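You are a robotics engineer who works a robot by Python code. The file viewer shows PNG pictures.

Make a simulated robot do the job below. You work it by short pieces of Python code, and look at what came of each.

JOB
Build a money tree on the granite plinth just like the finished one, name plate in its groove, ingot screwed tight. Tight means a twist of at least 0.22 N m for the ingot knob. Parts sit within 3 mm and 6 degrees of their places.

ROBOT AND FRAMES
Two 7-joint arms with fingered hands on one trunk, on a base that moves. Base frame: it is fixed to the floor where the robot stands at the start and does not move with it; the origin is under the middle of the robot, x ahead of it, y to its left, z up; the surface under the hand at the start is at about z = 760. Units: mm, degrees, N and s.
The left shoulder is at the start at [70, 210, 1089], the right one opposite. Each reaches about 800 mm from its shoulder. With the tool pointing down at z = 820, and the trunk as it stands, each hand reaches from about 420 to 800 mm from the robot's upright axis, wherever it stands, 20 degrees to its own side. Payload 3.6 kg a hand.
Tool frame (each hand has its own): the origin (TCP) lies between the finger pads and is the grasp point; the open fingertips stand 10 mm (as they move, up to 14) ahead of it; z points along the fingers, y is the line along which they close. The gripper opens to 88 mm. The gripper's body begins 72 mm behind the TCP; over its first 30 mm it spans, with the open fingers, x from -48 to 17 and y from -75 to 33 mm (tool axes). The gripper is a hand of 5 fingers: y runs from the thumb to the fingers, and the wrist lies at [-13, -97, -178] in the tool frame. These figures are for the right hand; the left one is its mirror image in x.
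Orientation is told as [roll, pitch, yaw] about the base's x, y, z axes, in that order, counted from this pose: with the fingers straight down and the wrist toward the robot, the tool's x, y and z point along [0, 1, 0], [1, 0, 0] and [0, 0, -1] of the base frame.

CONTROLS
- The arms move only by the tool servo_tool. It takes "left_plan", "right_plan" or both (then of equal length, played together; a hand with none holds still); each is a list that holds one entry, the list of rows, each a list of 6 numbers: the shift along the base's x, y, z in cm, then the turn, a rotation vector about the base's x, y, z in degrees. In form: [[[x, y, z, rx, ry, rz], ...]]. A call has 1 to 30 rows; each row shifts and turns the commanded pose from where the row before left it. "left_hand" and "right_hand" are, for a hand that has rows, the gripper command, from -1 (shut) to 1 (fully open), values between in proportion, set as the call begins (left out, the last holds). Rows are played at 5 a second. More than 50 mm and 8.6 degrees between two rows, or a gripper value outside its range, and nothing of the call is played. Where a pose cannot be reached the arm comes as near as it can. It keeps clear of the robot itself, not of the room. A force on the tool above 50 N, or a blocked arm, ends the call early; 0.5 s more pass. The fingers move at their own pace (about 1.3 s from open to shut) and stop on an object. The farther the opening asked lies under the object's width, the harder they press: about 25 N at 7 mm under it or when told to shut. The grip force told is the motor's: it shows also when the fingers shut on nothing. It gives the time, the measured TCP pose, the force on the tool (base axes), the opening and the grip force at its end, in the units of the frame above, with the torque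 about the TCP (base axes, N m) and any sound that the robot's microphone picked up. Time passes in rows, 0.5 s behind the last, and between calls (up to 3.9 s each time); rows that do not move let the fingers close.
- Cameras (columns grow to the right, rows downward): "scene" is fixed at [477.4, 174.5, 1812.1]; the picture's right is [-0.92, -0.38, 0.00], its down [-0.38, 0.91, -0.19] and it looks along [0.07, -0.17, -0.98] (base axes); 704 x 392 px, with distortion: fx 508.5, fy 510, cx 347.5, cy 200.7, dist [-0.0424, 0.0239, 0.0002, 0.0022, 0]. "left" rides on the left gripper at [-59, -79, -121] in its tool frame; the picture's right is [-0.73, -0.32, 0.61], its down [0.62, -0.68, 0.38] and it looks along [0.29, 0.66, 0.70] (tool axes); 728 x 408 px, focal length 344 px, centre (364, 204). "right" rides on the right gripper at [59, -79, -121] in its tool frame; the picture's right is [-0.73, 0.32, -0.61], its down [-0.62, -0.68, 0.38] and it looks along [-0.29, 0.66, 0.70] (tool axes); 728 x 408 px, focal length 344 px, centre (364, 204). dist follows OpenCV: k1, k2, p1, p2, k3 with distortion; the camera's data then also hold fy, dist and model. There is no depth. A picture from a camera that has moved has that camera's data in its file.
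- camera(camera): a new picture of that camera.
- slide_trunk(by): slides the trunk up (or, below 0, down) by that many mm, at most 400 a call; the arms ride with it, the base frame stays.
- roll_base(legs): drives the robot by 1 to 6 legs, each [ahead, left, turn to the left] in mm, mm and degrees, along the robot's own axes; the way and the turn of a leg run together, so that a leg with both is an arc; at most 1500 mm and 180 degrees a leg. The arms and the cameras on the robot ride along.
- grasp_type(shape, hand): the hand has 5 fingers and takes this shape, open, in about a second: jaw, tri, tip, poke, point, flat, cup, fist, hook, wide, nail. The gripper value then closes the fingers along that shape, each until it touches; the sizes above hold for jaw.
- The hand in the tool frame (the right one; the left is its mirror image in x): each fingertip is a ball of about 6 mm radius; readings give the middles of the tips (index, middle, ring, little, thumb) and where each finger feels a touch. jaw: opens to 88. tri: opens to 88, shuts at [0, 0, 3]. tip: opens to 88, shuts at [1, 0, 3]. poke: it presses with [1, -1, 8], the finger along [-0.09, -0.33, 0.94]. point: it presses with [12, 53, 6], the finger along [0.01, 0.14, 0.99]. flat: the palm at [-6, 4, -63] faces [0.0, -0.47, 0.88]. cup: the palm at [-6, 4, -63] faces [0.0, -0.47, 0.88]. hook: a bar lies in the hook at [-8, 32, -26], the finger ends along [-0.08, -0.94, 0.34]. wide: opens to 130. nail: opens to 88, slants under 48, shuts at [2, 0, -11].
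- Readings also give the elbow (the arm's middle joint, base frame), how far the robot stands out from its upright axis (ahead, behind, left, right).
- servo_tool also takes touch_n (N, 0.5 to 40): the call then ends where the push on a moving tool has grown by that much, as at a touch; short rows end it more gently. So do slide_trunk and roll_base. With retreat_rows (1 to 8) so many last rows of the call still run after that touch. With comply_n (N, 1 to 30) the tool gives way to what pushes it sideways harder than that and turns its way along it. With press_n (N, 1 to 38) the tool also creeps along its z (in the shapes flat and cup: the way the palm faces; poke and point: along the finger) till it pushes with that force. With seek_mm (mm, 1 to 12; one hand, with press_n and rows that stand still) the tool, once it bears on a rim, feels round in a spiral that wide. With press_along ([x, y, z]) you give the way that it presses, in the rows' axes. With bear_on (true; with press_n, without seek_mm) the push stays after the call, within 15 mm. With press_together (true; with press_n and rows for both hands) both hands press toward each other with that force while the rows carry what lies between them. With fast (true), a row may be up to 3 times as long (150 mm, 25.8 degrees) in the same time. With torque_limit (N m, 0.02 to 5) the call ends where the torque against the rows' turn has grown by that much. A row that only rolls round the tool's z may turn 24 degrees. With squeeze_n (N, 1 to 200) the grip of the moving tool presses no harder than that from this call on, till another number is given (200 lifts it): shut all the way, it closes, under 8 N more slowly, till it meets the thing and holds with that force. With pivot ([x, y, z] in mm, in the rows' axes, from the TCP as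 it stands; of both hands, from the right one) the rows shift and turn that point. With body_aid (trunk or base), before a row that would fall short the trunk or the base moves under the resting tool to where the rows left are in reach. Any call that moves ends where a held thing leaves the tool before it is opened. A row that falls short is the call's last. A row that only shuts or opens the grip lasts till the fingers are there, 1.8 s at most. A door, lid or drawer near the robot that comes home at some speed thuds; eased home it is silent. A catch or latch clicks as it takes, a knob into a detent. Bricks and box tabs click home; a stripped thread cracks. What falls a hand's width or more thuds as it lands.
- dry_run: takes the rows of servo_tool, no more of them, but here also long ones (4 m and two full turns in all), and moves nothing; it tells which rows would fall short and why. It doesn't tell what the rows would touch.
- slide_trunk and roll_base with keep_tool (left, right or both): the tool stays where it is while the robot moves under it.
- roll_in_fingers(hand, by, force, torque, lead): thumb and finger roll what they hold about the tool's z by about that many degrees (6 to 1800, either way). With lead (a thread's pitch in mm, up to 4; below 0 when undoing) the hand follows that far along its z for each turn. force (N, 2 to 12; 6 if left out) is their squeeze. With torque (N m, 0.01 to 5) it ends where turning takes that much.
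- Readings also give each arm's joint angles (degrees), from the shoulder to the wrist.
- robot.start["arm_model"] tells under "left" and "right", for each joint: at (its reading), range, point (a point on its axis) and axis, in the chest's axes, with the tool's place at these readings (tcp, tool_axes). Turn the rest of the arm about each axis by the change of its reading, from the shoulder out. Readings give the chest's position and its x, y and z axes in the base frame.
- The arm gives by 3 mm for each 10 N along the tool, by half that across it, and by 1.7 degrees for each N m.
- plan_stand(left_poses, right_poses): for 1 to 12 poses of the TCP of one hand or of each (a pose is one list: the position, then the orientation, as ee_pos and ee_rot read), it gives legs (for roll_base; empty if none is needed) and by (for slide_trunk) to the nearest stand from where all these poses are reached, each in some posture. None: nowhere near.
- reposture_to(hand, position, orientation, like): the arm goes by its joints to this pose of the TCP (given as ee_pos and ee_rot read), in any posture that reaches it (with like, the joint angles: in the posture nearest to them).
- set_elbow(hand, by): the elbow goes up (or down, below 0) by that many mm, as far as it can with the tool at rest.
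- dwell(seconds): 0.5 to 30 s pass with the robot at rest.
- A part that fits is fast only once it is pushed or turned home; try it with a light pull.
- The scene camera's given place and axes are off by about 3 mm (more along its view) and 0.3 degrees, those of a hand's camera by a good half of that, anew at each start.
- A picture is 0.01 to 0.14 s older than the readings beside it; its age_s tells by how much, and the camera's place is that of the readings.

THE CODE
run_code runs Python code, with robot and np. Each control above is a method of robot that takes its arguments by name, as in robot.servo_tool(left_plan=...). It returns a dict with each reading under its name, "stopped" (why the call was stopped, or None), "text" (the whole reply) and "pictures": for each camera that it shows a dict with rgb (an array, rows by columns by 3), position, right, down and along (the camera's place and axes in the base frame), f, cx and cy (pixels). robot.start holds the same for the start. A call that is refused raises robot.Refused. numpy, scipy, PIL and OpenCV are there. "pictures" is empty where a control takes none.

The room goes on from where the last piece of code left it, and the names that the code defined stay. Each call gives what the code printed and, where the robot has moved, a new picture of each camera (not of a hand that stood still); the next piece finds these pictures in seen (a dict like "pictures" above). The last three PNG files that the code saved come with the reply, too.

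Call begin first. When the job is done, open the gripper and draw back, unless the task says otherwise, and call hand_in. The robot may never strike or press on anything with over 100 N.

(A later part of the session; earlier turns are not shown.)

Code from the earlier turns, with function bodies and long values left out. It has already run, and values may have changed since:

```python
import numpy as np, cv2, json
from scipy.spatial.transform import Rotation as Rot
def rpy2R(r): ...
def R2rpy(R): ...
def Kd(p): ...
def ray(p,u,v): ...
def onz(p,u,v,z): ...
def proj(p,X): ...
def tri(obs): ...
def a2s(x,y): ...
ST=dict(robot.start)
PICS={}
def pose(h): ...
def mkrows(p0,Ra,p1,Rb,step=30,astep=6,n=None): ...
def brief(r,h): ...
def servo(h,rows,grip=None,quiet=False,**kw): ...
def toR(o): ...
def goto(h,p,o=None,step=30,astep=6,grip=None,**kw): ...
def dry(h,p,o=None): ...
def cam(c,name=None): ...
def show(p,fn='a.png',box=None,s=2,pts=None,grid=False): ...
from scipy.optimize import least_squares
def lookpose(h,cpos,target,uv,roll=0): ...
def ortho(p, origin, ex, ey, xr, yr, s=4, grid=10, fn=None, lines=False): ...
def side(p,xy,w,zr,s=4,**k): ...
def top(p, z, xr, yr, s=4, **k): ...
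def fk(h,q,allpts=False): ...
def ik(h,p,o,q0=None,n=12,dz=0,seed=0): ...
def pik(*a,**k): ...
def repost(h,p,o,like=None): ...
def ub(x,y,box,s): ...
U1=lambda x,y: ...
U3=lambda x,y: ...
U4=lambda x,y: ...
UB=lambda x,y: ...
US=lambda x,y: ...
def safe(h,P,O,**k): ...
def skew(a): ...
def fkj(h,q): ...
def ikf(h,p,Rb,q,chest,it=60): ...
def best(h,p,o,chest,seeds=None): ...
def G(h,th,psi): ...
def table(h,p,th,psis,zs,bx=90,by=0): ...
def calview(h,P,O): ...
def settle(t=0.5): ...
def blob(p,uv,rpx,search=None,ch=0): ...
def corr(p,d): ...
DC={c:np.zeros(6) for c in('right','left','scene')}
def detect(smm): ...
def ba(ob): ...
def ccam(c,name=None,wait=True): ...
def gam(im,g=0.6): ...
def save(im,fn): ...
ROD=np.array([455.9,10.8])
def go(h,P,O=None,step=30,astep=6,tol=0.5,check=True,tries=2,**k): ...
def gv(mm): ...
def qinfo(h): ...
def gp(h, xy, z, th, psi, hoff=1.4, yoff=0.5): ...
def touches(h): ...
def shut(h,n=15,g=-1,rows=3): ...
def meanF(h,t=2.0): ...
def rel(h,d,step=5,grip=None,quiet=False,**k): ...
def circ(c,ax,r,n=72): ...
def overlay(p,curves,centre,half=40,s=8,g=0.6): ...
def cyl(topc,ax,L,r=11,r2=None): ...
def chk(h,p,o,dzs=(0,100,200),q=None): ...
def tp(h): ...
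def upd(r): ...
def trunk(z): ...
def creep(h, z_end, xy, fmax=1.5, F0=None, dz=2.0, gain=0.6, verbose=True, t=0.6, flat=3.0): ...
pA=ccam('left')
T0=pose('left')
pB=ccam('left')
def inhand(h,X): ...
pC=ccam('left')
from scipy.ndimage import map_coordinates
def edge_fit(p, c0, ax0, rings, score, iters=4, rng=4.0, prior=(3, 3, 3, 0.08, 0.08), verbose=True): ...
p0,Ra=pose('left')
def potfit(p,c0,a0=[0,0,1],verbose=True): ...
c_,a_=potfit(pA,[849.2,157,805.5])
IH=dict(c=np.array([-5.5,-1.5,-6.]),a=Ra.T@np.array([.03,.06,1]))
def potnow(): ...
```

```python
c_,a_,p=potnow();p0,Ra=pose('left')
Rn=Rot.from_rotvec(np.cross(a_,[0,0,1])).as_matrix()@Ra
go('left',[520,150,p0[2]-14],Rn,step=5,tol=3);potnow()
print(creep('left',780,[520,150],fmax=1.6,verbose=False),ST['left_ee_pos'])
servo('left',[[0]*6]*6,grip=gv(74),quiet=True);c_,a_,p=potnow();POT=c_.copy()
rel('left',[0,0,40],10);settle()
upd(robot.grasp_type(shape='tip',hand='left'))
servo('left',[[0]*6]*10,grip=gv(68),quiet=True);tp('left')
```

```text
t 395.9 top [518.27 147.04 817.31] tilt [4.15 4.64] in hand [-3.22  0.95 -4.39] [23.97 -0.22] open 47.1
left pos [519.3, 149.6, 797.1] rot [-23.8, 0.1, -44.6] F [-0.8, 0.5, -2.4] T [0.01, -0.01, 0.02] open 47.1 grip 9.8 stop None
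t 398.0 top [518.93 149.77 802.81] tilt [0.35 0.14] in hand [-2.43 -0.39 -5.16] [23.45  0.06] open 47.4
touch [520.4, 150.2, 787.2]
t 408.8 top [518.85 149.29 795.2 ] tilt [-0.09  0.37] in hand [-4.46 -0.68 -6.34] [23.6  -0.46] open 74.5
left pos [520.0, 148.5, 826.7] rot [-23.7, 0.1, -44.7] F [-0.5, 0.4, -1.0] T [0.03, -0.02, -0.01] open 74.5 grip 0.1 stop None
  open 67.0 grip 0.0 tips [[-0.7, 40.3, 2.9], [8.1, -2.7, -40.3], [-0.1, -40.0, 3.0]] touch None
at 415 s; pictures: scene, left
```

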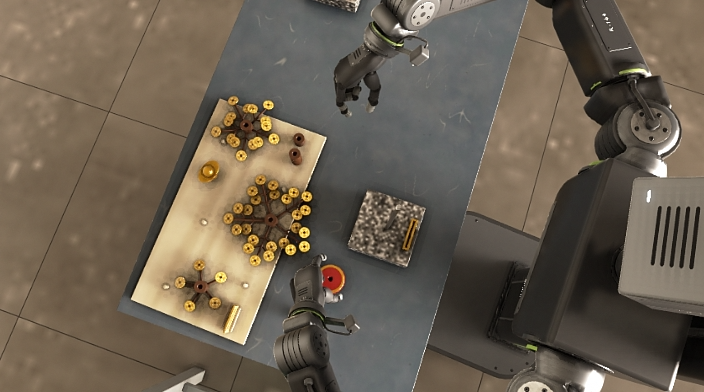

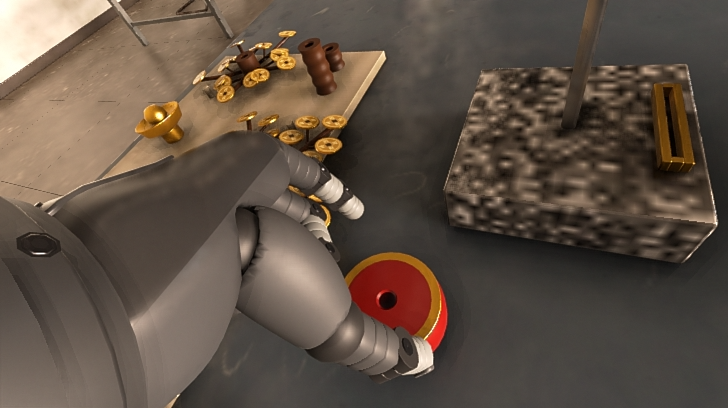

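```python
P,O=gp('left',POT,787.5,27,-50,hoff=1.3,yoff=-0.5)
go('left',P+[0,0,25],O,step=8,tol=1.5)
go('left',P,O,step=3,touch_n=3,tol=0.8)
for w in (62,57): servo('left',[[0]*6]*6,grip=gv(w),quiet=True);tp('left')
shut('left',10,rows=6)
p0,Ra=pose('left');IH=dict(c=Ra.T@(POT-p0),a=Ra.T@np.array([0,0,1.]));potnow()
rel('left',[0,0,8],2);potnow()
for i in range(3):
    servo('left',[[1,0,0,0,0,3]]*3+[[-1,0,0,0,0,-3]]*3+[[0,1,0,0,0,0]]*2+[[0,-1,0,0,0,0]]*2,quiet=True);settle(3);potnow()
tp('left')
```

```text
left pos [522.1, 150.6, 812.3] rot [-26.6, -0.5, -50.5] F [-1.0, 0.1, -0.5] T [-0.01, 0.02, 0.02] open 67.0 grip 0.0 stop None
left pos [517.2, 148.5, 787.3] rot [-27.3, 0.3, -49.9] F [-0.3, 0.1, -0.6] T [0.01, 0.01, -0.02] open 67.0 grip 0.0 stop None
  open 62.9 grip 0.1 tips [[-1.2, 36.5, 4.2], [7.9, -2.3, -39.0], [-0.3, -36.9, 3.2]] touch None
  open 59.3 grip 0.2 tips [[-0.2, 35.4, 4.3], [7.9, -2.3, -39.0], [0.5, -35.8, 2.6]] touch None
left pos [517.2, 148.4, 787.0] rot [-27.3, 0.3, -49.9] F [-0.6, 0.2, -0.4] T [-0.05, 0.0, 0.01] open 48.7 grip 10.3 stop None
  tips [[0.4, 29.9, 3.4], [6.3, -1.9, -50.4], [20.9, -4.3, -55.2], [31.1, -4.9, -59.0], [-0.5, -31.1, 3.4]]
left_touch: [[1.6, 27.1, 2.8], -, -, -, [0.1, -26.5, 2.0]]
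t 430.0 top [519.77 148.33 795.06] tilt [-0.1   0.11] in hand [-2.    1.67 -8.05] [27.31 -0.51] open 48.7
left pos [516.9, 148.8, 796.2] rot [-27.3, 0.3, -49.9] F [0.8, -0.2, -2.0] T [-0.01, -0.02, 0.02] open 48.7 grip 9.8 stop None
t 431.9 top [520.37 148.29 802.68] tilt [2.02 1.08] in hand [-0.72  2.38 -6.59] [25.06  0.2 ] open 48.2
t 437.8 top [521.42 147.02 800.66] tilt [2.22 2.05] in hand [-0.78  1.34 -4.74] [24.27 -0.46] open 48.1
t 443.7 top [521.56 150.42 801.33] tilt [3.38 2.69] in hand [ 0.11  2.51 -4.72] [22.77 -0.29] open 47.9
t 449.7 top [522.94 149.58 801.04] tilt [4.1 3.4] in hand [ 0.19  2.8  -4.55] [21.77 -0.47] open 48.0
  open 48.0 grip 10.0 tips [[0.4, 29.9, 3.4], [6.3, -1.9, -50.4], [-0.3, -31.1, 3.1]] touch [[0.4, 27.4, 2.3], None, None, None, [0.2, -26.9, 1.9]]
at 450 s; pictures: scene, left
```

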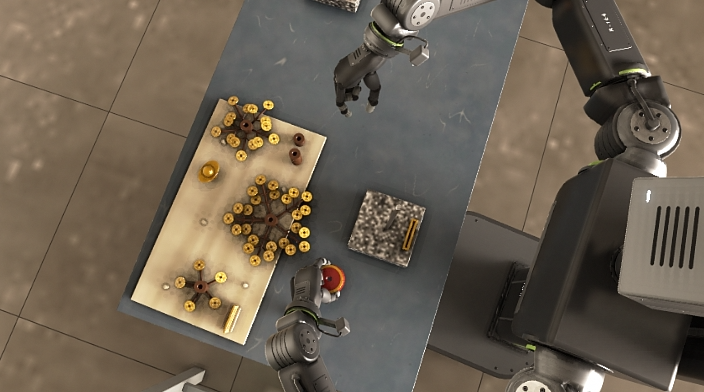

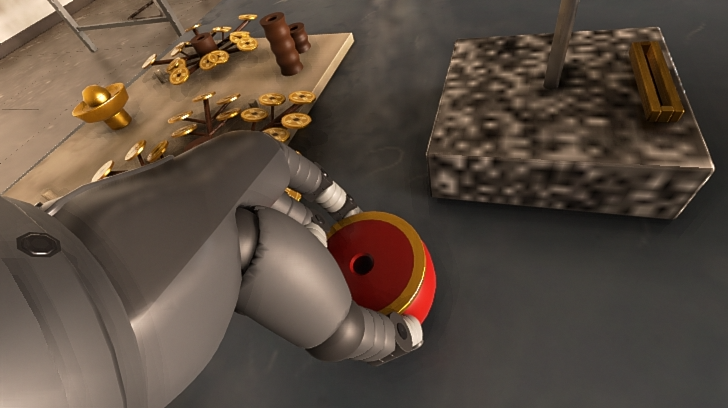

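```python
c_,a_,p=potnow();p0,Ra=pose('left')
Rn=Rot.from_rotvec(np.cross(a_,[0,0,1])).as_matrix()@Ra
goto('left',p0+[0,0,-1],Rn);potnow()
r=rel('left',[0,0,-10],1,touch_n=2);print(meanF('left'))
servo('left',[[0]*6]*6,grip=gv(72),quiet=True);c_,a_,p=potnow();POT=c_.copy()
settle();pr=pose('right')[0];print('right test',pr)
for d in [[0,0,0]]*3+[[1,0,0]]*4+[[-1,0,0]]*4+[[0,.5,0]]*4+[[0,0,-1]]*4:
    servo('right',[[x/10 for x in d]+[0,0,0]],quiet=True);settle();print(d,pose('right')[0]-pr,ST['right_ee_rot'],ST['right_joint angles'])
```

```text
t 450.2 top [523.01 149.45 800.79] tilt [4.01 3.47] in hand [ 0.27  2.95 -4.31] [21.79 -0.59] open 48.0
left pos [518.4, 148.7, 794.8] rot [-21.7, 0.1, -49.8] F [-0.3, 0.5, -1.6] T [0.0, 0.0, 0.0] open 47.5 grip 9.8 stop None
t 451.3 top [521.75 150.01 800.86] tilt [0.93 0.85] in hand [ 0.77  1.03 -6.83] [20.54 -0.05] open 47.5
left pos [519.0, 149.4, 789.2] rot [-21.8, 0.6, -49.7] F [-0.5, -0.3, -0.5] T [-0.03, -0.02, -0.02] open 47.0 grip 9.9 stop stopped in row 10 (left hand): the force on the tool changed by as much as was asked; the commanded pose now lies on the row's line, as far along as the tool got
[-0.12  0.41 -0.62]
t 458.4 top [519.18 150.93 794.96] tilt [0.05 0.05] in hand [-0.96 -1.19 -5.59] [21.73 -0.76] open 72.2
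right test [ 580.5 -128.3  981. ]
[0, 0, 0] [0. 0. 0.] [29.5, 0.2, 34.9] [82.3, 57.0, -70.5, 107.0, 105.3, -60.3, 22.1]
[0, 0, 0] [0. 0. 0.] [29.5, 0.2, 34.9] [82.3, 57.0, -70.5, 107.1, 105.3, -60.3, 22.1]
[0, 0, 0] [0. 0. 0.] [29.5, 0.2, 34.9] [82.3, 57.0, -70.5, 107.1, 105.3, -60.3, 22.1]
[1, 0, 0] [ 1.   0.8 -0.5] [29.5, 0.2, 34.9] [82.3, 56.9, -70.5, 106.8, 105.2, -60.3, 22.0]
[1, 0, 0] [ 3.3 -0.4 -1.5] [29.5, 0.2, 34.9] [82.3, 56.7, -70.5, 106.5, 105.3, -60.4, 21.9]
[1, 0, 0] [ 4.3 -0.5 -1.1] [29.5, 0.1, 34.8] [82.4, 56.5, -70.4, 106.2, 105.3, -60.5, 21.7]
[1, 0, 0] [ 4.5 -0.8 -0.7] [29.5, 0.2, 34.9] [82.4, 56.5, -70.4, 106.1, 105.4, -60.6, 21.7]
[-1, 0, 0] [ 3.3 -1.4 -0.4] [29.5, 0.2, 34.9] [82.3, 56.6, -70.4, 106.4, 105.3, -60.5, 21.8]
[-1, 0, 0] [ 3.3 -1.4 -0.4] [29.5, 0.2, 34.9] [82.3, 56.6, -70.4, 106.4, 105.3, -60.5, 21.8]
[-1, 0, 0] [ 1.8  0.6 -0.7] [29.6, 0.3, 34.9] [82.3, 56.8, -70.4, 106.7, 105.2, -60.4, 21.9]
[-1, 0, 0] [-0.2 -1.  -0.2] [29.6, 0.2, 34.8] [82.1, 57.1, -70.3, 107.1, 105.2, -60.3, 22.1]
[0, 0.5, 0] [-0.7  0.4 -0.3] [29.6, 0.2, 35.0] [82.2, 57.0, -70.3, 107.2, 105.2, -60.3, 22.2]
[0, 0.5, 0] [0.4 1.  0. ] [29.5, 0.3, 34.9] [82.3, 57.0, -70.3, 107.3, 105.1, -60.3, 22.4]
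[0, 0.5, 0] [ 0.5  1.4 -0.1] [29.6, 0.2, 34.9] [82.3, 56.8, -70.3, 107.1, 105.0, -60.3, 22.4]
[0, 0.5, 0] [ 0.4  1.4 -0.1] [29.5, 0.2, 34.8] [82.3, 56.8, -70.3, 107.1, 105.0, -60.3, 22.4]
[0, 0, -1] [ 0.9  0.5 -0.9] [29.5, 0.3, 34.9] [82.1, 56.7, -70.4, 107.0, 104.9, -60.2, 22.4]
[0, 0, -1] [ 0.7  1.1 -1.6] [29.5, 0.3, 34.9] [82.1, 56.6, -70.4, 107.1, 104.8, -60.1, 22.5]
[0, 0, -1] [ 1.4  2.3 -3.5] [29.5, 0.2, 34.8] [81.9, 56.7, -70.5, 107.1, 104.7, -60.0, 22.3]
[0, 0, -1] [ 1.4  2.3 -3.4] [29.5, 0.2, 34.8] [81.9, 56.7, -70.5, 107.1, 104.7, -60.0, 22.3]
at 477 s; pictures: scene, right, left
```

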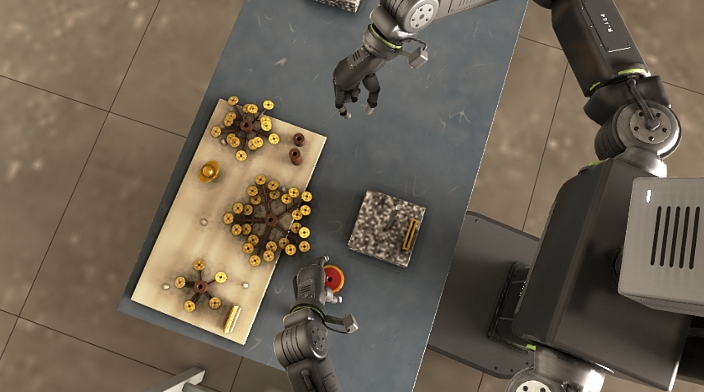

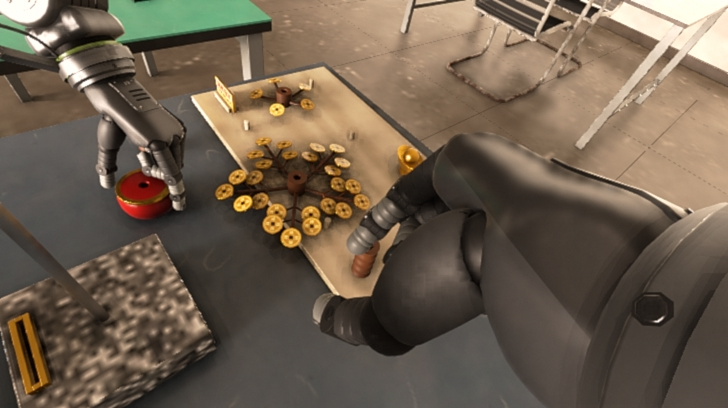

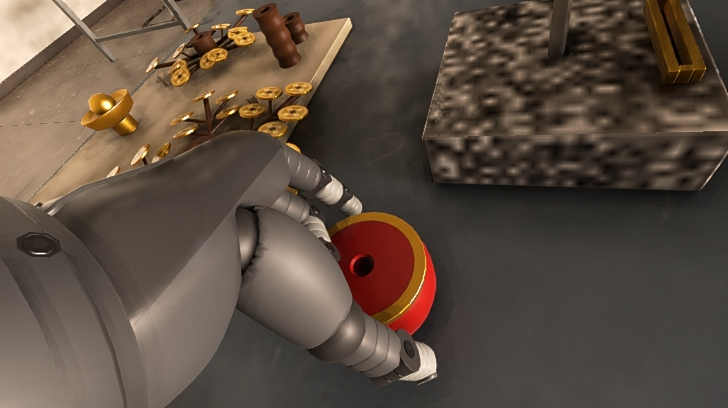

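```python
TN={'right':np.array([59,-79,-121.]),'left':np.array([-59,-79,-121.])}
MN={}
rec={'right':[],'left':[]}
for h,dirs in (('right',[[2,0,0]]*4+[[0,2,0]]*4+[[0,0,2]]*4),('left',[[0,0,3]]*10)):
    cum=np.zeros(3)
    for d in dirs:
        servo(h,[[x/10 for x in d]+[0,0,0]],quiet=True);settle();cum+=d;p=cam(h);p0,Ra=pose(h)
        M=np.array([p['right'],p['down'],p['along']]).T
        rec[h].append((cum.copy(),p0,Ra,np.array(p['position']),M,fk(h,ST[h+'_joint angles'])[0]))
    A=np.array([r_[1]-r_[0] for r_ in rec[h]]);B=np.array([r_[3]-r_[0] for r_ in rec[h]]);C=np.array([r_[5]-r_[0] for r_ in rec[h]])
    print(h,'sd tcp',A.std(0),'sd cam',B.std(0),'sd fk',C.std(0),'corr',[round(np.corrcoef(A[:,i],B[:,i])[0,1],2) for i in range(3)])
    print(' t',np.mean([r_[2].T@(r_[3]-r_[1]) for r_ in rec[h]],0));MN[h]=np.mean([r_[2].T@r_[4] for r_ in rec[h]],0)
    print(B-B.mean(0))
```

```text
right sd tcp [0.62 0.78 0.58] sd cam [0.57 0.51 0.66] sd fk [0.5  0.48 0.36] corr [np.float64(0.31), np.float64(0.1), np.float64(-0.16)]
 t [  57.88  -79.43 -120.21]
[[-0.03 -0.44 -0.26]
 [ 0.07 -0.64  0.44]
 [ 1.57 -0.14  0.14]
 [ 0.17  0.86  0.04]
 [ 0.17 -0.94 -1.66]
 [-0.03  0.36 -0.16]
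 [-0.03  0.46  0.44]
 [-0.03  0.66  0.94]
 [-0.03 -0.14  0.04]
 [-1.03 -0.04 -0.46]
 [-0.23  0.16  0.84]
 [-0.53 -0.14 -0.36]]
left sd tcp [0.72 0.58 0.49] sd cam [0.65 0.65 0.69] sd fk [0.41 0.31 0.54] corr [np.float64(0.23), np.float64(-0.51), np.float64(-0.13)]
 t [ -60.37  -80.   -120.12]
[[ 0.45  1.26 -0.01]
 [ 0.55  0.26 -0.21]
 [ 0.55  0.46 -0.61]
 [-0.55  0.66  0.19]
 [-0.55 -0.64  0.49]
 [-0.35 -0.54 -1.31]
 [ 1.15 -1.04  1.19]
 [-1.15 -0.24  0.79]
 [-0.05 -0.14 -0.61]
 [-0.05 -0.04  0.09]]
at 501 s; pictures: scene, right, left
```

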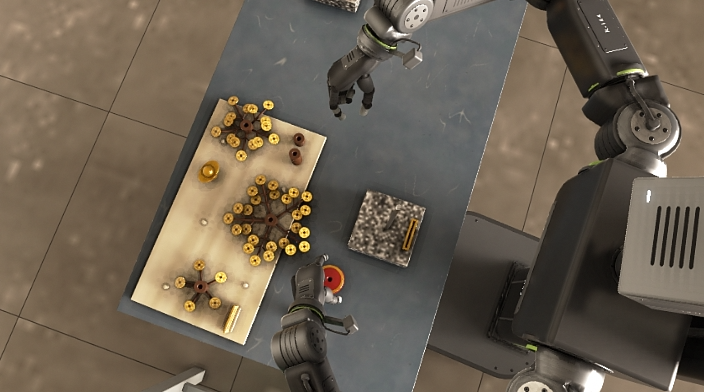

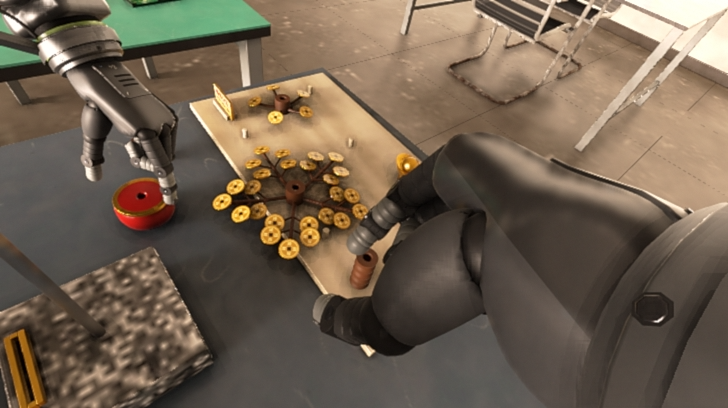

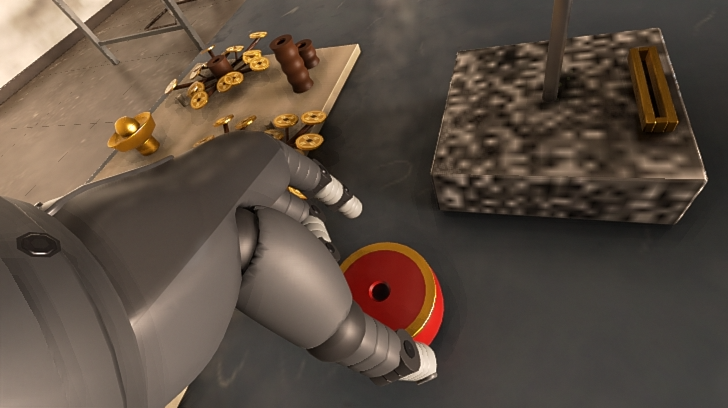

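```python
TG={'right':np.array([57.88,-79.43,-120.21]),'left':np.array([-60.37,-80.0,-120.12])}
MOUNT={}
for h in TG:
    U,_,Vt=np.linalg.svd(MN[h]);M=U@Vt
    MOUNT[h]=(TG[h]+M@DC[h][:3],M@cv2.Rodrigues(np.radians(DC[h][3:]))[0])
EST={h:dict(p=np.array(ST[h+'_ee_pos'],float),v=100.,last=None,lastc=None) for h in TG}
def fuse(h,z,R=0.36):
    e=EST[h]
    if np.linalg.norm(z-e['p'])>3.2+3*np.sqrt(e['v']): e['v']=100.
    k=e['v']/(e['v']+R);e['p']=e['p']+k*(z-e['p']);e['v']*=1-k
def settle(t=0.5):
    r=upd(robot.dwell(seconds=t))
    for h in TG:
        z=np.array(r[h+'_ee_pos'],float);e=EST[h]
        if e['last'] is None or np.abs(z-e['last']).max()>0.35 or e['v']>50: fuse(h,z);e['last']=z
    return r
def pose(h): return EST[h]['p'].copy(),rpy2R(ST[h+'_ee_rot'])
def lost(*hs):
    for h in hs or TG: EST[h]['v']=100.;EST[h]['p']=np.array(ST[h+'_ee_pos'],float)
def servo(h,rows,grip=None,quiet=False,**kw):
    a={h+'_plan':[rows]}
    if grip is not None:a[h+'_hand']=float(grip)
    r=upd(robot.servo_tool(**a,**kw));A=np.array(rows,float);d=A[:,:3].sum(0)*10;e=EST[h]
    e['p']=e['p']+d;e['v']+=(0.015*np.linalg.norm(d))**2+(0.06*np.linalg.norm(A[:,3:].sum(0)))**2+0.01
    if r['stopped'] or any(k in kw for k in('press_n','comply_n','pivot','seek_mm')): lost(h)
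    if not quiet: brief(r,h)
    return r
def ccam(c,name=None,wait=True):
    if wait: settle()
    p=cam(c)
    if c=='scene': p=corr(p,DC[c])
    else:
        Ra=pose(c)[1];z=np.array(p['position'])-Ra@TG[c];e=EST[c]
        if e['lastc'] is None or np.abs(z-e['lastc']).max()>0.35: fuse(c,z,0.42);e['lastc']=z
        p=dict(p);t,M=MOUNT[c];p['position']=e['p']+Ra@t;p['right'],p['down'],p['along']=(Ra@M).T;p['tcp']=(e['p'].copy(),Ra)
    if name: PICS[name]=p
    return p
def go(h,P,O=None,step=30,astep=6,tol=1.0,check=True,tries=1,**k):
    P=np.array(P,float);p0,Ra=pose(h); Rb=Ra if O is None else toR(O)
    if check and (np.linalg.norm(P-p0)>25 or Rot.from_matrix(Rb@Ra.T).magnitude()>0.1):
        t=robot.dry_run(**{h+'_plan':[mkrows(p0,Ra,P,Rb,40,8)]})['text']
        if 'every row' not in t: print(t); raise RuntimeError('not in reach')
    r=goto(h,P,Rb,step,astep,quiet=True,**k)
    if r['stopped']: brief(r,h); raise RuntimeError('stopped')
    r=settle()
    for i in range(tries):
        p0,Ra=pose(h)
        if np.linalg.norm(P-p0)<tol and np.degrees(Rot.from_matrix(Rb@Ra.T).magnitude())<max(0.4,tol*.4): break
        servo(h,mkrows(p0,Ra,P,Rb,10,3),quiet=True); r=settle()
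    print(h,'est',EST[h]['p'].round(1),'rot',r[h+'_ee_rot'],'F',r.get(h+'_mean force'),'open',r[h+'_opening'],'grip',r[h+'_finger_force']); return r
def trunk(z,keep='both'):
    d=z-ST['chest position'][2]
    r=upd(robot.slide_trunk(by=float(d),**({'keep_tool':keep} if keep else {})));print('trunk',r['chest position'],r['stopped']);lost();settle()
settle()
P,O=gp('left',POT,787.5,27,-50,hoff=1.2,yoff=-0.5)
go('left',P+[0,0,12],O,step=6)
c_,a_=potfit(ccam('left'),POT);POT=c_
P,O=gp('left',POT,POT[2]-7.7,27,-50,hoff=1.2,yoff=-0.5)
go('left',P,O,step=3,touch_n=3,tries=0)
c_,a_=potfit(ccam('left'),POT);print(inhand('left',c_))
for w in (62,57): servo('left',[[0]*6]*6,grip=gv(w),quiet=True)
shut('left',12,rows=6)
p0,Ra=pose('left');IH=dict(c=Ra.T@(c_-p0),a=Ra.T@np.array([0,0,1.]));potnow()
rel('left',[0,0,8],2);potnow()
for i in range(3):
    servo('left',[[1,0,0,0,0,3]]*3+[[-1,0,0,0,0,-3]]*3+[[0,1,0,0,0,0]]*2+[[0,-1,0,0,0,0]]*2,quiet=True);settle(3);potnow()
tp('left')
```

```text
left est [520.3 151.2 799.8] rot [-26.9, -0.3, -50.0] F [-0.09, 0.02, 0.3] open 72.2 grip 0.1
   fit [520.65 149.9  794.52] tilt xy deg [-0.32 -0.29] n [57] med 0.00839195056192246
left est [522.2 150.3 787.2] rot [-26.9, -0.3, -50.0] F [0.01, -0.04, 0.23] open 72.2 grip 0.0
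   fit [520.3  150.61 794.78] tilt xy deg [ 0.03 -0.09] n [60] med 0.011217789481545906
[-4.59 -1.74 -6.14]
left pos [522.8, 150.2, 787.9] rot [-26.9, -0.3, -50.0] F [-0.8, -1.1, 0.2] T [0.04, 0.01, 0.02] open 50.1 grip 11.8 stop None
  tips [[-0.5, 29.7, 2.7], [6.7, -2.1, -50.0], [20.7, -5.3, -55.7], [30.7, -4.6, -60.6], [0.9, -32.8, 3.2]]
left_touch: [[-0.2, 26.0, 3.4], -, -, -, [1.3, -29.2, 1.5]]
t 513.2 top [521.31 150.03 794.33] tilt [-0.39  0.12] in hand [-4.04 -0.65 -5.91] [27.12 -0.04] open 50.1
left pos [522.4, 149.0, 793.7] rot [-27.0, -0.1, -50.1] F [0.3, 0.3, -2.0] T [0.02, -0.01, -0.01] open 50.1 grip 12.3 stop None
t 515.0 top [521.6  150.12 801.67] tilt [0.59 0.28] in hand [-3.75 -0.97 -6.32] [26.26  0.41] open 50.1
t 520.9 top [522.04 150.01 800.94] tilt [1.31 1.17] in hand [-3.1  -0.5  -5.69] [25.65 -0.17] open 49.7
t 526.8 top [522.68 150.21 800.7 ] tilt [1.4 1.5] in hand [-2.57 -0.23 -5.45] [25.16 -0.38] open 49.6
t 532.8 top [523.18 150.55 800.99] tilt [2.27 1.66] in hand [-2.05 -0.27 -5.98] [24.1  0.2] open 47.8
  open 47.8 grip 11.5 tips [[-0.5, 29.7, 2.7], [6.7, -2.1, -50.0], [-0.7, -31.9, 1.9]] touch [[0.8, 26.0, 2.2], None, None, None, [0.9, -28.1, 1.2]]
at 533 s; pictures: scene, left
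```

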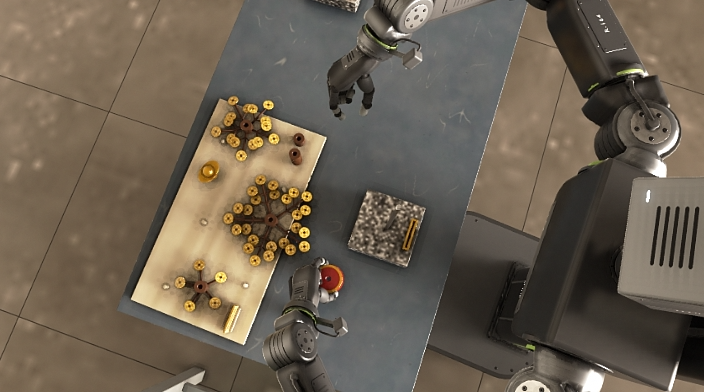

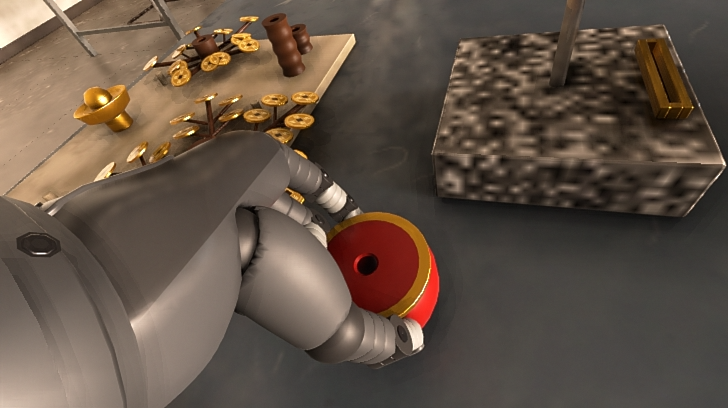

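```python
def upright(h,a_,c_=None):
    p0,Ra=pose(h);return Rot.from_rotvec(np.cross(a_,[0,0,1])).as_matrix()@Ra
c_,a_,p=potnow();p0,Ra=pose('left')
goto('left',p0+[0,0,-2],upright('left',a_),quiet=True)
r=rel('left',[0,0,-8],1,touch_n=2);print(meanF('left',1))
servo('left',[[0]*6]*6,grip=gv(70),quiet=True);c_,a_,p=potnow();POT=c_.copy()
go('right',[555,-70,885],[20,-35,62],tol=4);qinfo('right')
for ps in (-50,-60): chk('left',[456,11,1070],G('left',27,ps),(200,))
qinfo('left')
```

```text
t 533.3 top [523.15 150.61 801.08] tilt [2.28 1.64] in hand [-2.07 -0.33 -6.07] [24.09  0.22] open 47.8
left pos [521.8, 149.4, 787.4] rot [-24.3, -0.2, -50.1] F [-0.7, 1.3, -0.9] T [0.0, 0.01, -0.03] open 47.3 grip 12.7 stop stopped in row 8 (left hand): the force on the tool changed by as much as was asked; the commanded pose now lies on the row's line, as far along as the tool got
[-0.06  0.57 -0.28]
t 539.8 top [522.2  150.42 794.38] tilt [-0.16 -0.02] in hand [-2.32 -0.77 -6.29] [24.44  0.01] open 69.4
right est [554.  -69.4 883.9] rot [20.1, -35.3, 62.0] F [-0.01, 0.45, 0.15] open 25.1 grip 0.1
  q [46.4, 53.5, -55.6, 108.8, 122.9, -37.5, -43.0] elbow [318.5, -450.7, 950.3] chest [91.7, -7.4, 1075.5]
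left
     [ 456   11 1070]
     [-27   0 -50]
     dz200: m16 [ 70  50 -79 128  82 -50  34] ez1208
left
     [ 456   11 1070]
     [-27   0 -60]
     dz200: m21 [ 71  48 -79 123  94 -52  17] ez1209
  q [45.6, 60.8, -59.0, 109.4, 97.4, -54.1, -8.9] elbow [292.5, 454.9, 966.2] chest [91.7, -7.4, 1075.5]
at 542 s; pictures: scene, right, left
```

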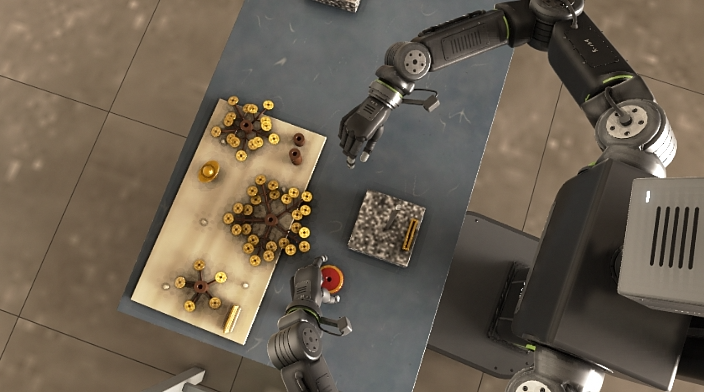

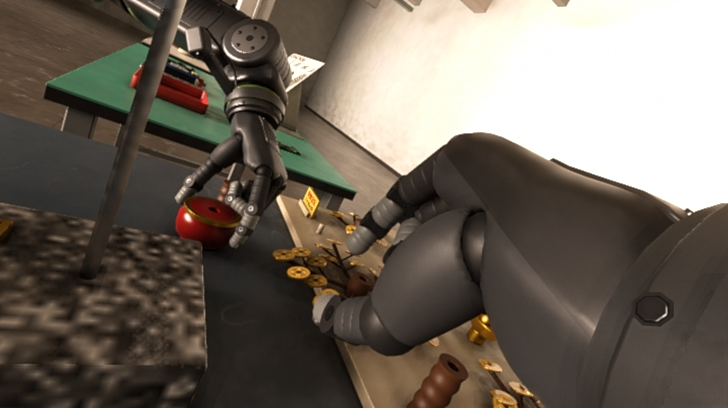

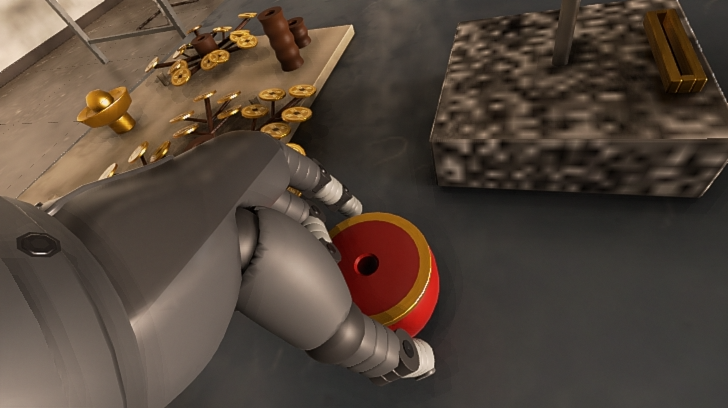

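```python
rel('left',[0,0,45],10);settle()
print(pose('left')[0],pose('right')[0])
trunk(1276,None);print(pose('left')[0],pose('right')[0],ST['chest axes'])
go('left',[490,75,1070],G('left',27,-55),tol=3)
RV=[ccam('left'),ccam('right')]
go('left',[470,60,1050],G('left',27,-35),tol=3);RV.append(ccam('left'))
go('left',[500,35,1050],G('left',27,-70),tol=3);RV.append(ccam('left'))
save(np.hstack([gam(side(q_,ROD,12,(1000,1040),14,grid=2)) for q_ in RV]),'a.png')
for q_ in RV: d=ROD-q_['position'][:2];d/=np.linalg.norm(d);print('ex',np.array([d[1],-d[0]]),q_['position'])
```

```text
left pos [520.6, 150.3, 833.8] rot [-24.3, -0.2, -50.1] F [-0.9, -0.3, -0.2] T [0.03, 0.0, 0.02] open 69.4 grip 0.0 stop None
[521.21 150.15 833.28] [554.71 -70.05 884.12]
trunk [92.2, -7.0, 1276.8] None
[ 521.6  149.3 1033.8] [ 555.   -70.5 1085.4] [[1.0, 0.0001, -0.0024], [-0.0001, 1.0, -0.0002], [0.0024, 0.0002, 1.0]]
left est [ 491.4   75.3 1071.4] rot [-27.0, 0.1, -54.9] F [0.2, 0.38, -0.46] open 69.4 grip 0.0
left est [ 469.7   59.9 1049.7] rot [-26.9, -0.3, -35.1] F [-0.01, 0.04, -0.01] open 69.4 grip 0.0
left est [ 500.3   34.4 1050. ] rot [-27.0, 0.1, -70.1] F [-0.13, 0.16, -0.11] open 69.4 grip 0.2
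ex [-1.   -0.09] [ 444.75  141.15 1206.06]
ex [0.99 0.11] [ 477.5  -190.13 1149.72]
ex [-0.88 -0.48] [ 403.36  106.3  1183.73]
ex [-0.99  0.17] [ 472.99  109.79 1185.2 ]
at 556 s; pictures: scene, right, left, a.png
```

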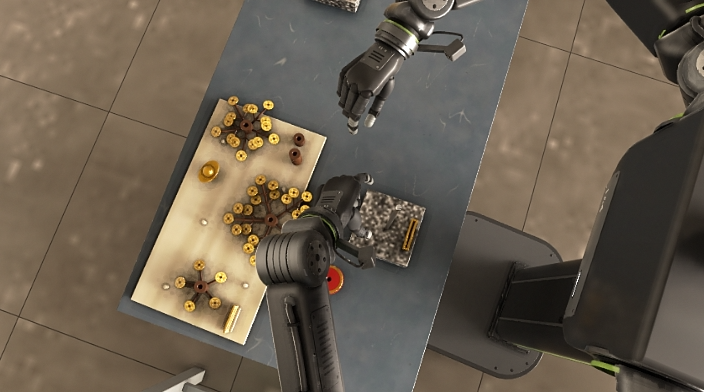

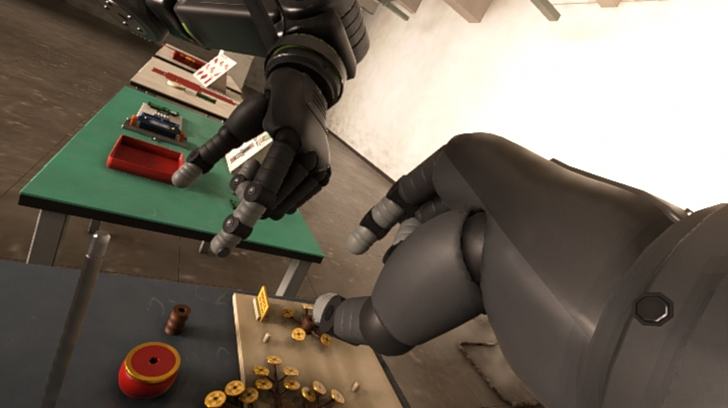

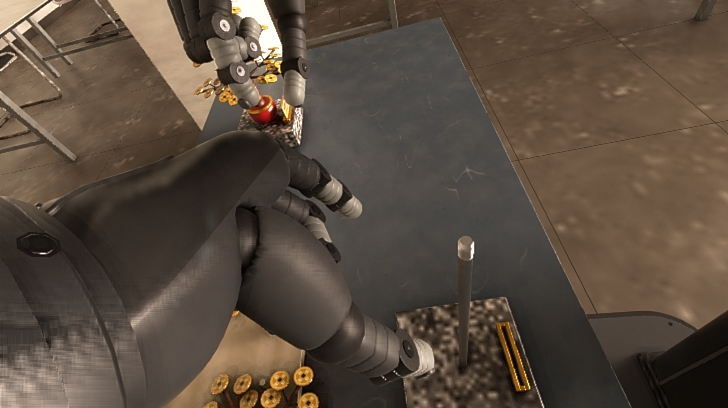

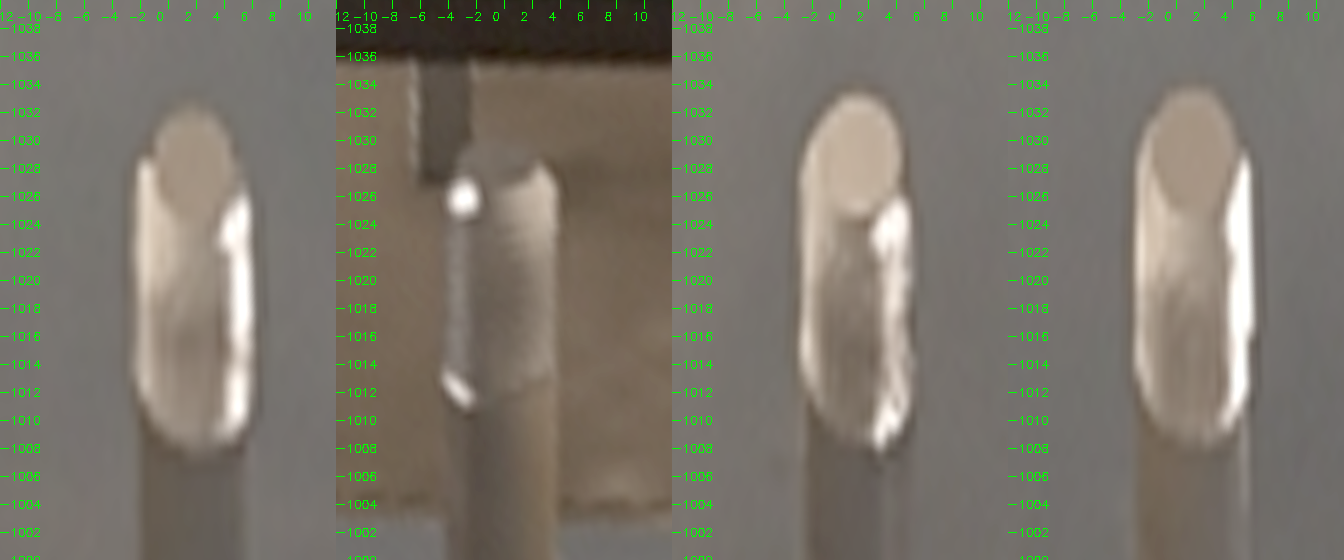

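```python
RODH={'left':np.array([454.5,10.7]),'right':np.array([455.7,10.8])};RTOP=1028.3
P,O=gp('left',POT,POT[2]-7.7,27,-55,hoff=2.0,yoff=-0.5)
go('left',P+[0,0,230],O,tol=3)
trunk(ST['chest position'][2]-200,None)
go('left',P+[0,0,12],O,step=6)
c_,a_=potfit(ccam('left'),POT);POT=c_
P,O=gp('left',POT,POT[2]-7.7,27,-55,hoff=2.0,yoff=-0.5)
go('left',P,O,step=3,touch_n=3,tries=0)
c_,a_=potfit(ccam('left'),POT);print(inhand('left',c_))
for w in (62,57): servo('left',[[0]*6]*5,grip=gv(w),quiet=True)
shut('left',12,rows=5)
p0,Ra=pose('left');IH=dict(c=Ra.T@(c_-p0),a=Ra.T@np.array([0,0,1.]))
rel('left',[0,0,12],3,quiet=True);c_,a_,p=potnow()
assert abs(IH['c'][2]+6)<3 and ST['left_finger_force']>8
trunk(ST['chest position'][2]+200,None)
p0,Ra=pose('left');goto('left',[500,100,1078],step=15,quiet=True);c_,a_,p=potnow()
def place_pose(h,cin,ain,L,target_bottom,psi=None):
    # pose that puts the held axis upright with its bottom centre at target_bottom
    p0,Ra=pose(h);Rb=Rot.from_rotvec(np.cross(Ra@ain,[0,0,1])).as_matrix()@Ra
    if psi is not None: Rb=Rot.from_euler('z',psi,degrees=True).as_matrix()@Rb
    return np.array(target_bottom)-Rb@(cin-ain*L),Rb
P,Rb=place_pose('left',IH['c'],IH['a'],36,[*RODH['left'],RTOP+12])
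goto('left',P,Rb,step=15,quiet=True);c_,a_,p=potnow();tp('left')
pr=ccam('right',wait=False);save(gam(side(pr,RODH['right'],45,(1000,1100),8,grid=5)),'a.png')
```

```text
left est [ 524.4  151.6 1016.7] rot [-27.1, -0.2, -54.7] F [0.09, 0.32, 0.19] open 69.4 grip 0.1
trunk [92.1, -7.6, 1078.9] None
left est [524.2 151.2 798.5] rot [-27.1, 0.0, -55.3] F [-0.2, 0.01, -0.1] open 69.4 grip 0.1
   fit [521.67 150.67 795.38] tilt xy deg [-0.2  -0.11] n [60] med 0.012398774434224024
left est [523.5 151.8 787.8] rot [-26.9, -0.1, -55.0] F [0.14, 0.07, 0.05] open 69.4 grip 0.0
   fit [522.08 149.96 794.83] tilt xy deg [-0.26  0.2 ] n [64] med 0.014127495716391903
[-5.18  0.74 -5.3 ]
left pos [523.3, 152.9, 788.3] rot [-26.9, 0.0, -55.0] F [-0.3, -0.6, 0.0] T [0.03, 0.0, 0.01] open 49.1 grip 11.2 stop None
  tips [[0.6, 28.8, 2.9], [7.2, -2.0, -50.4], [20.9, -4.3, -53.9], [30.9, -5.6, -58.4], [0.1, -33.7, 3.3]]
left_touch: [[-0.6, 26.3, 2.0], -, -, -, [-1.4, -28.7, 3.8]]
t 575.8 top [522.18 150.74 806.32] tilt [0.6  0.41] in hand [-5.1  -0.14 -5.72] [26.17  0.13] open 47.5
trunk [92.9, -6.6, 1275.6] None
t 581.8 top [ 499.43   98.58 1084.58] tilt [0.57 0.66] in hand [-4.96  0.12 -5.36] [26.05 -0.13] open 47.4
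t 584.1 top [ 452.69   10.3  1076.44] tilt [0.69 0.22] in hand [-5.05 -0.19 -5.88] [25.8   0.35] open 47.4
  open 47.4 grip 12.0 tips [[-0.6, 29.8, 2.7], [7.2, -2.0, -50.4], [-0.8, -32.0, 2.3]] touch [[0.3, 27.0, 3.4], None, None, None, [-1.3, -28.1, 4.1]]
at 584 s; pictures: scene, left, a.png
```

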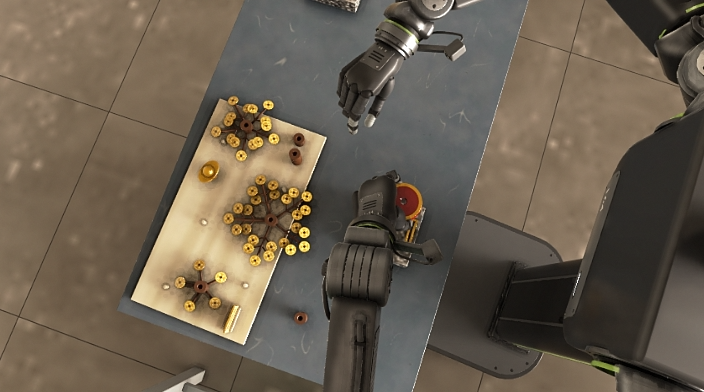

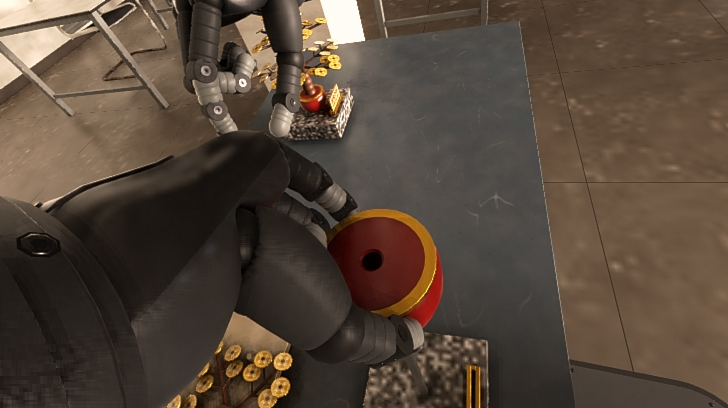

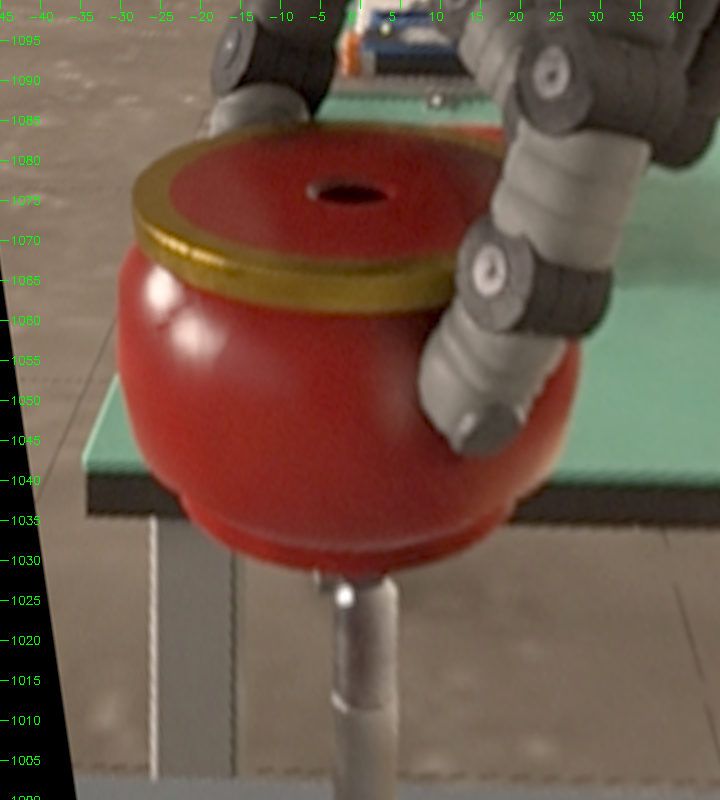

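```python
rel('left',[2.2,0.5,-7],4,quiet=True);F0=meanF('left',1.0);print(F0)
r=rel('left',[0,0,-25],2,touch_n=2.0);print(meanF('left',1.0)-F0)
c_,a_,p=potnow()
pr=ccam('right',wait=False);save(gam(side(pr,RODH['right'],45,(980,1080),8,grid=5)),'a.png')
```

```text
[-0.09 -0.24 -1.54]
left pos [457.8, 12.1, 1057.4] rot [-26.4, 0.0, -55.0] F [0.2, 0.9, -1.8] T [-0.02, 0.0, 0.03] open 47.7 grip 12.2 stop stopped in row 6 (left hand): the force on the tool changed by as much as was asked; the commanded pose now lies on the row's line, as far along as the tool got
[ 0.17  0.69 -0.3 ]
t 589.3 top [ 455.81   11.62 1064.32] tilt [1.27 0.46] in hand [-5.39 -0.55 -5.82] [25.1  0.5] open 47.9
at 589 s; pictures: scene, left, a.png
```

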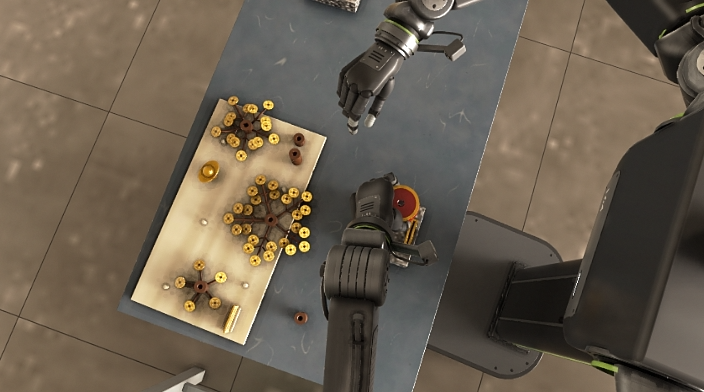

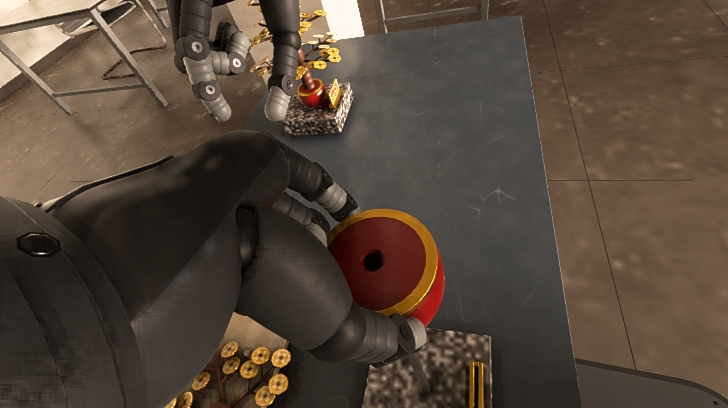

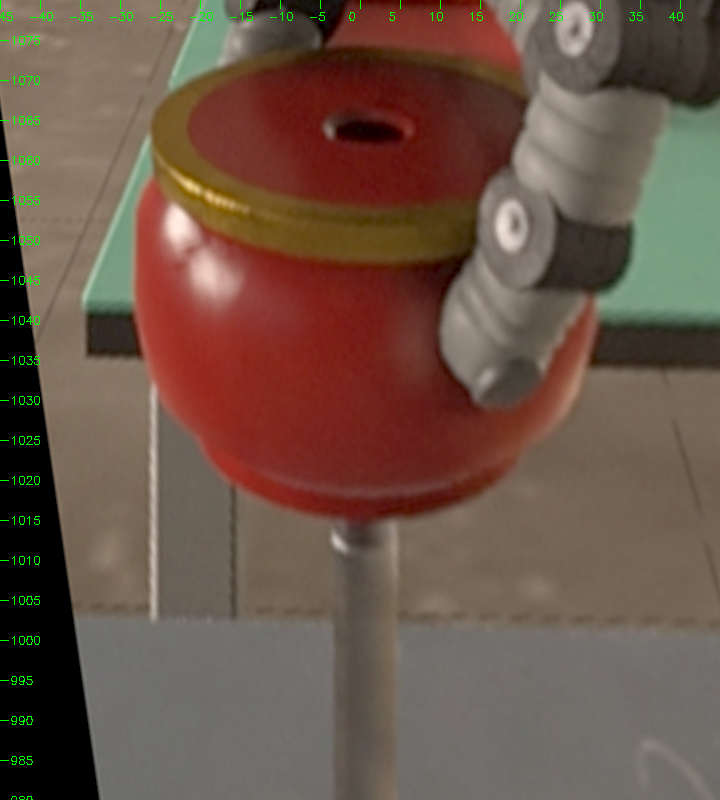

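```python
def thread(h,depth,F0,dz=1.5,fmax=3.0,t=0.6,k=0.25,dead=0.5):
    done=0;lat=np.zeros(2)
    while done<depth-1e-6:
        rel(h,[lat[0],lat[1],-dz],10,quiet=True);done+=dz;F=meanF(h,t)-F0
        n=np.hypot(*F[:2]);lat=np.clip(F[:2]*k,-.6,.6) if n>dead else np.zeros(2)
        print('   ',EST[h]['p'].round(1),F.round(1))
        if F[2]>fmax or n>4: return False
    return True
rel('left',[0,0.4,0],1,quiet=True)
ok=thread('left',12,F0);print(ok)
c_,a_,p=potnow()
```

```text
[ 457.8   13.1 1055.6] [0.6 0.4 0.1]
    [ 457.8   13.4 1054.1] [ 0.2 -0.1 -0.4]
    [ 458.    13.1 1052.4] [ 0.2 -0.1  0.2]
    [ 458.    12.8 1050.8] [-0.3  0.  -0.3]
    [ 457.8   13.1 1049.4] [0.4 0.4 0.1]
    [ 457.9   13.2 1047.8] [-0.1 -0.   0.1]
    [ 457.9   13.3 1046.3] [-0.1 -0.9  0.3]
    [ 457.8   12.9 1044.8] [-0.5 -0.1 -0.1]
True
t 599.2 top [ 457.33   12.43 1051.17] tilt [3.97 3.09] in hand [-3.41 -0.11 -5.47] [21.37 -0.16] open 46.5
at 599 s; pictures: scene, left
```

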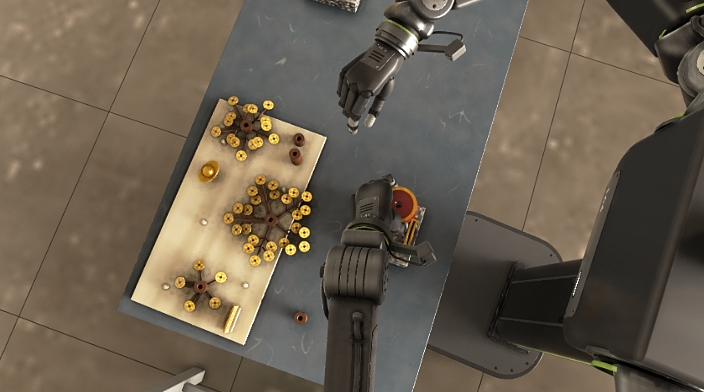

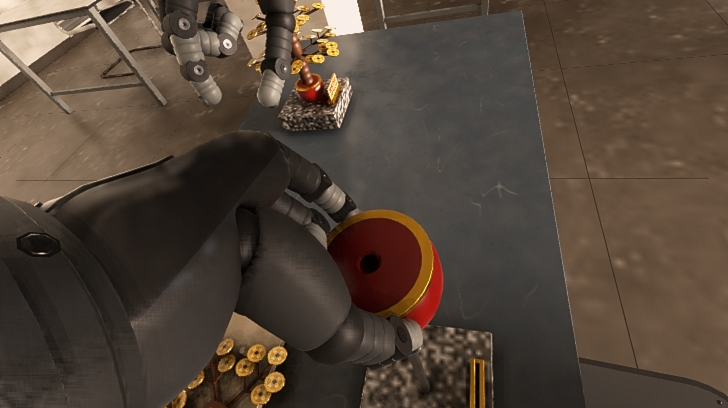

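```python
rel('left',[-1.6,-1.0,-3],1.2,quiet=True);print(meanF('left',0.6)-F0)
ok=thread('left',24,F0,dz=4);print(ok)
c_,a_,p=potnow();tp('left')
pr=ccam('right',wait=False);save(gam(side(pr,RODH['right'],45,(970,1070),8,grid=5)),'a.png')
```

```text
[ 0.25 -0.46 -0.09]
    [ 456.4   11.9 1037.6] [ 0.2  0.3 -0.3]
    [ 456.3   11.8 1033.6] [-0.  -0.   0.2]
    [ 456.1   11.9 1029.6] [ 0.2 -0.6  0.1]
    [ 456.    12.  1025.6] [ 0.  -0.6  0.2]
    [ 455.9   11.8 1021.6] [ 0.8 -0.8 -0.1]
    [ 456.2   11.6 1017.6] [-0.1 -0.   0. ]
True
t 608.4 top [ 455.04   10.78 1023.82] tilt [1.08 0.81] in hand [-4.11 -0.19 -5.15] [25.15 -0.05] open 47.8
  open 47.8 grip 11.9 tips [[0.0, 29.2, 3.1], [7.2, -2.0, -50.4], [0.4, -32.1, 3.7]] touch [[1.1, 26.6, 3.2], None, None, None, [-0.1, -27.5, 3.1]]
at 608 s; pictures: scene, left, a.png
```

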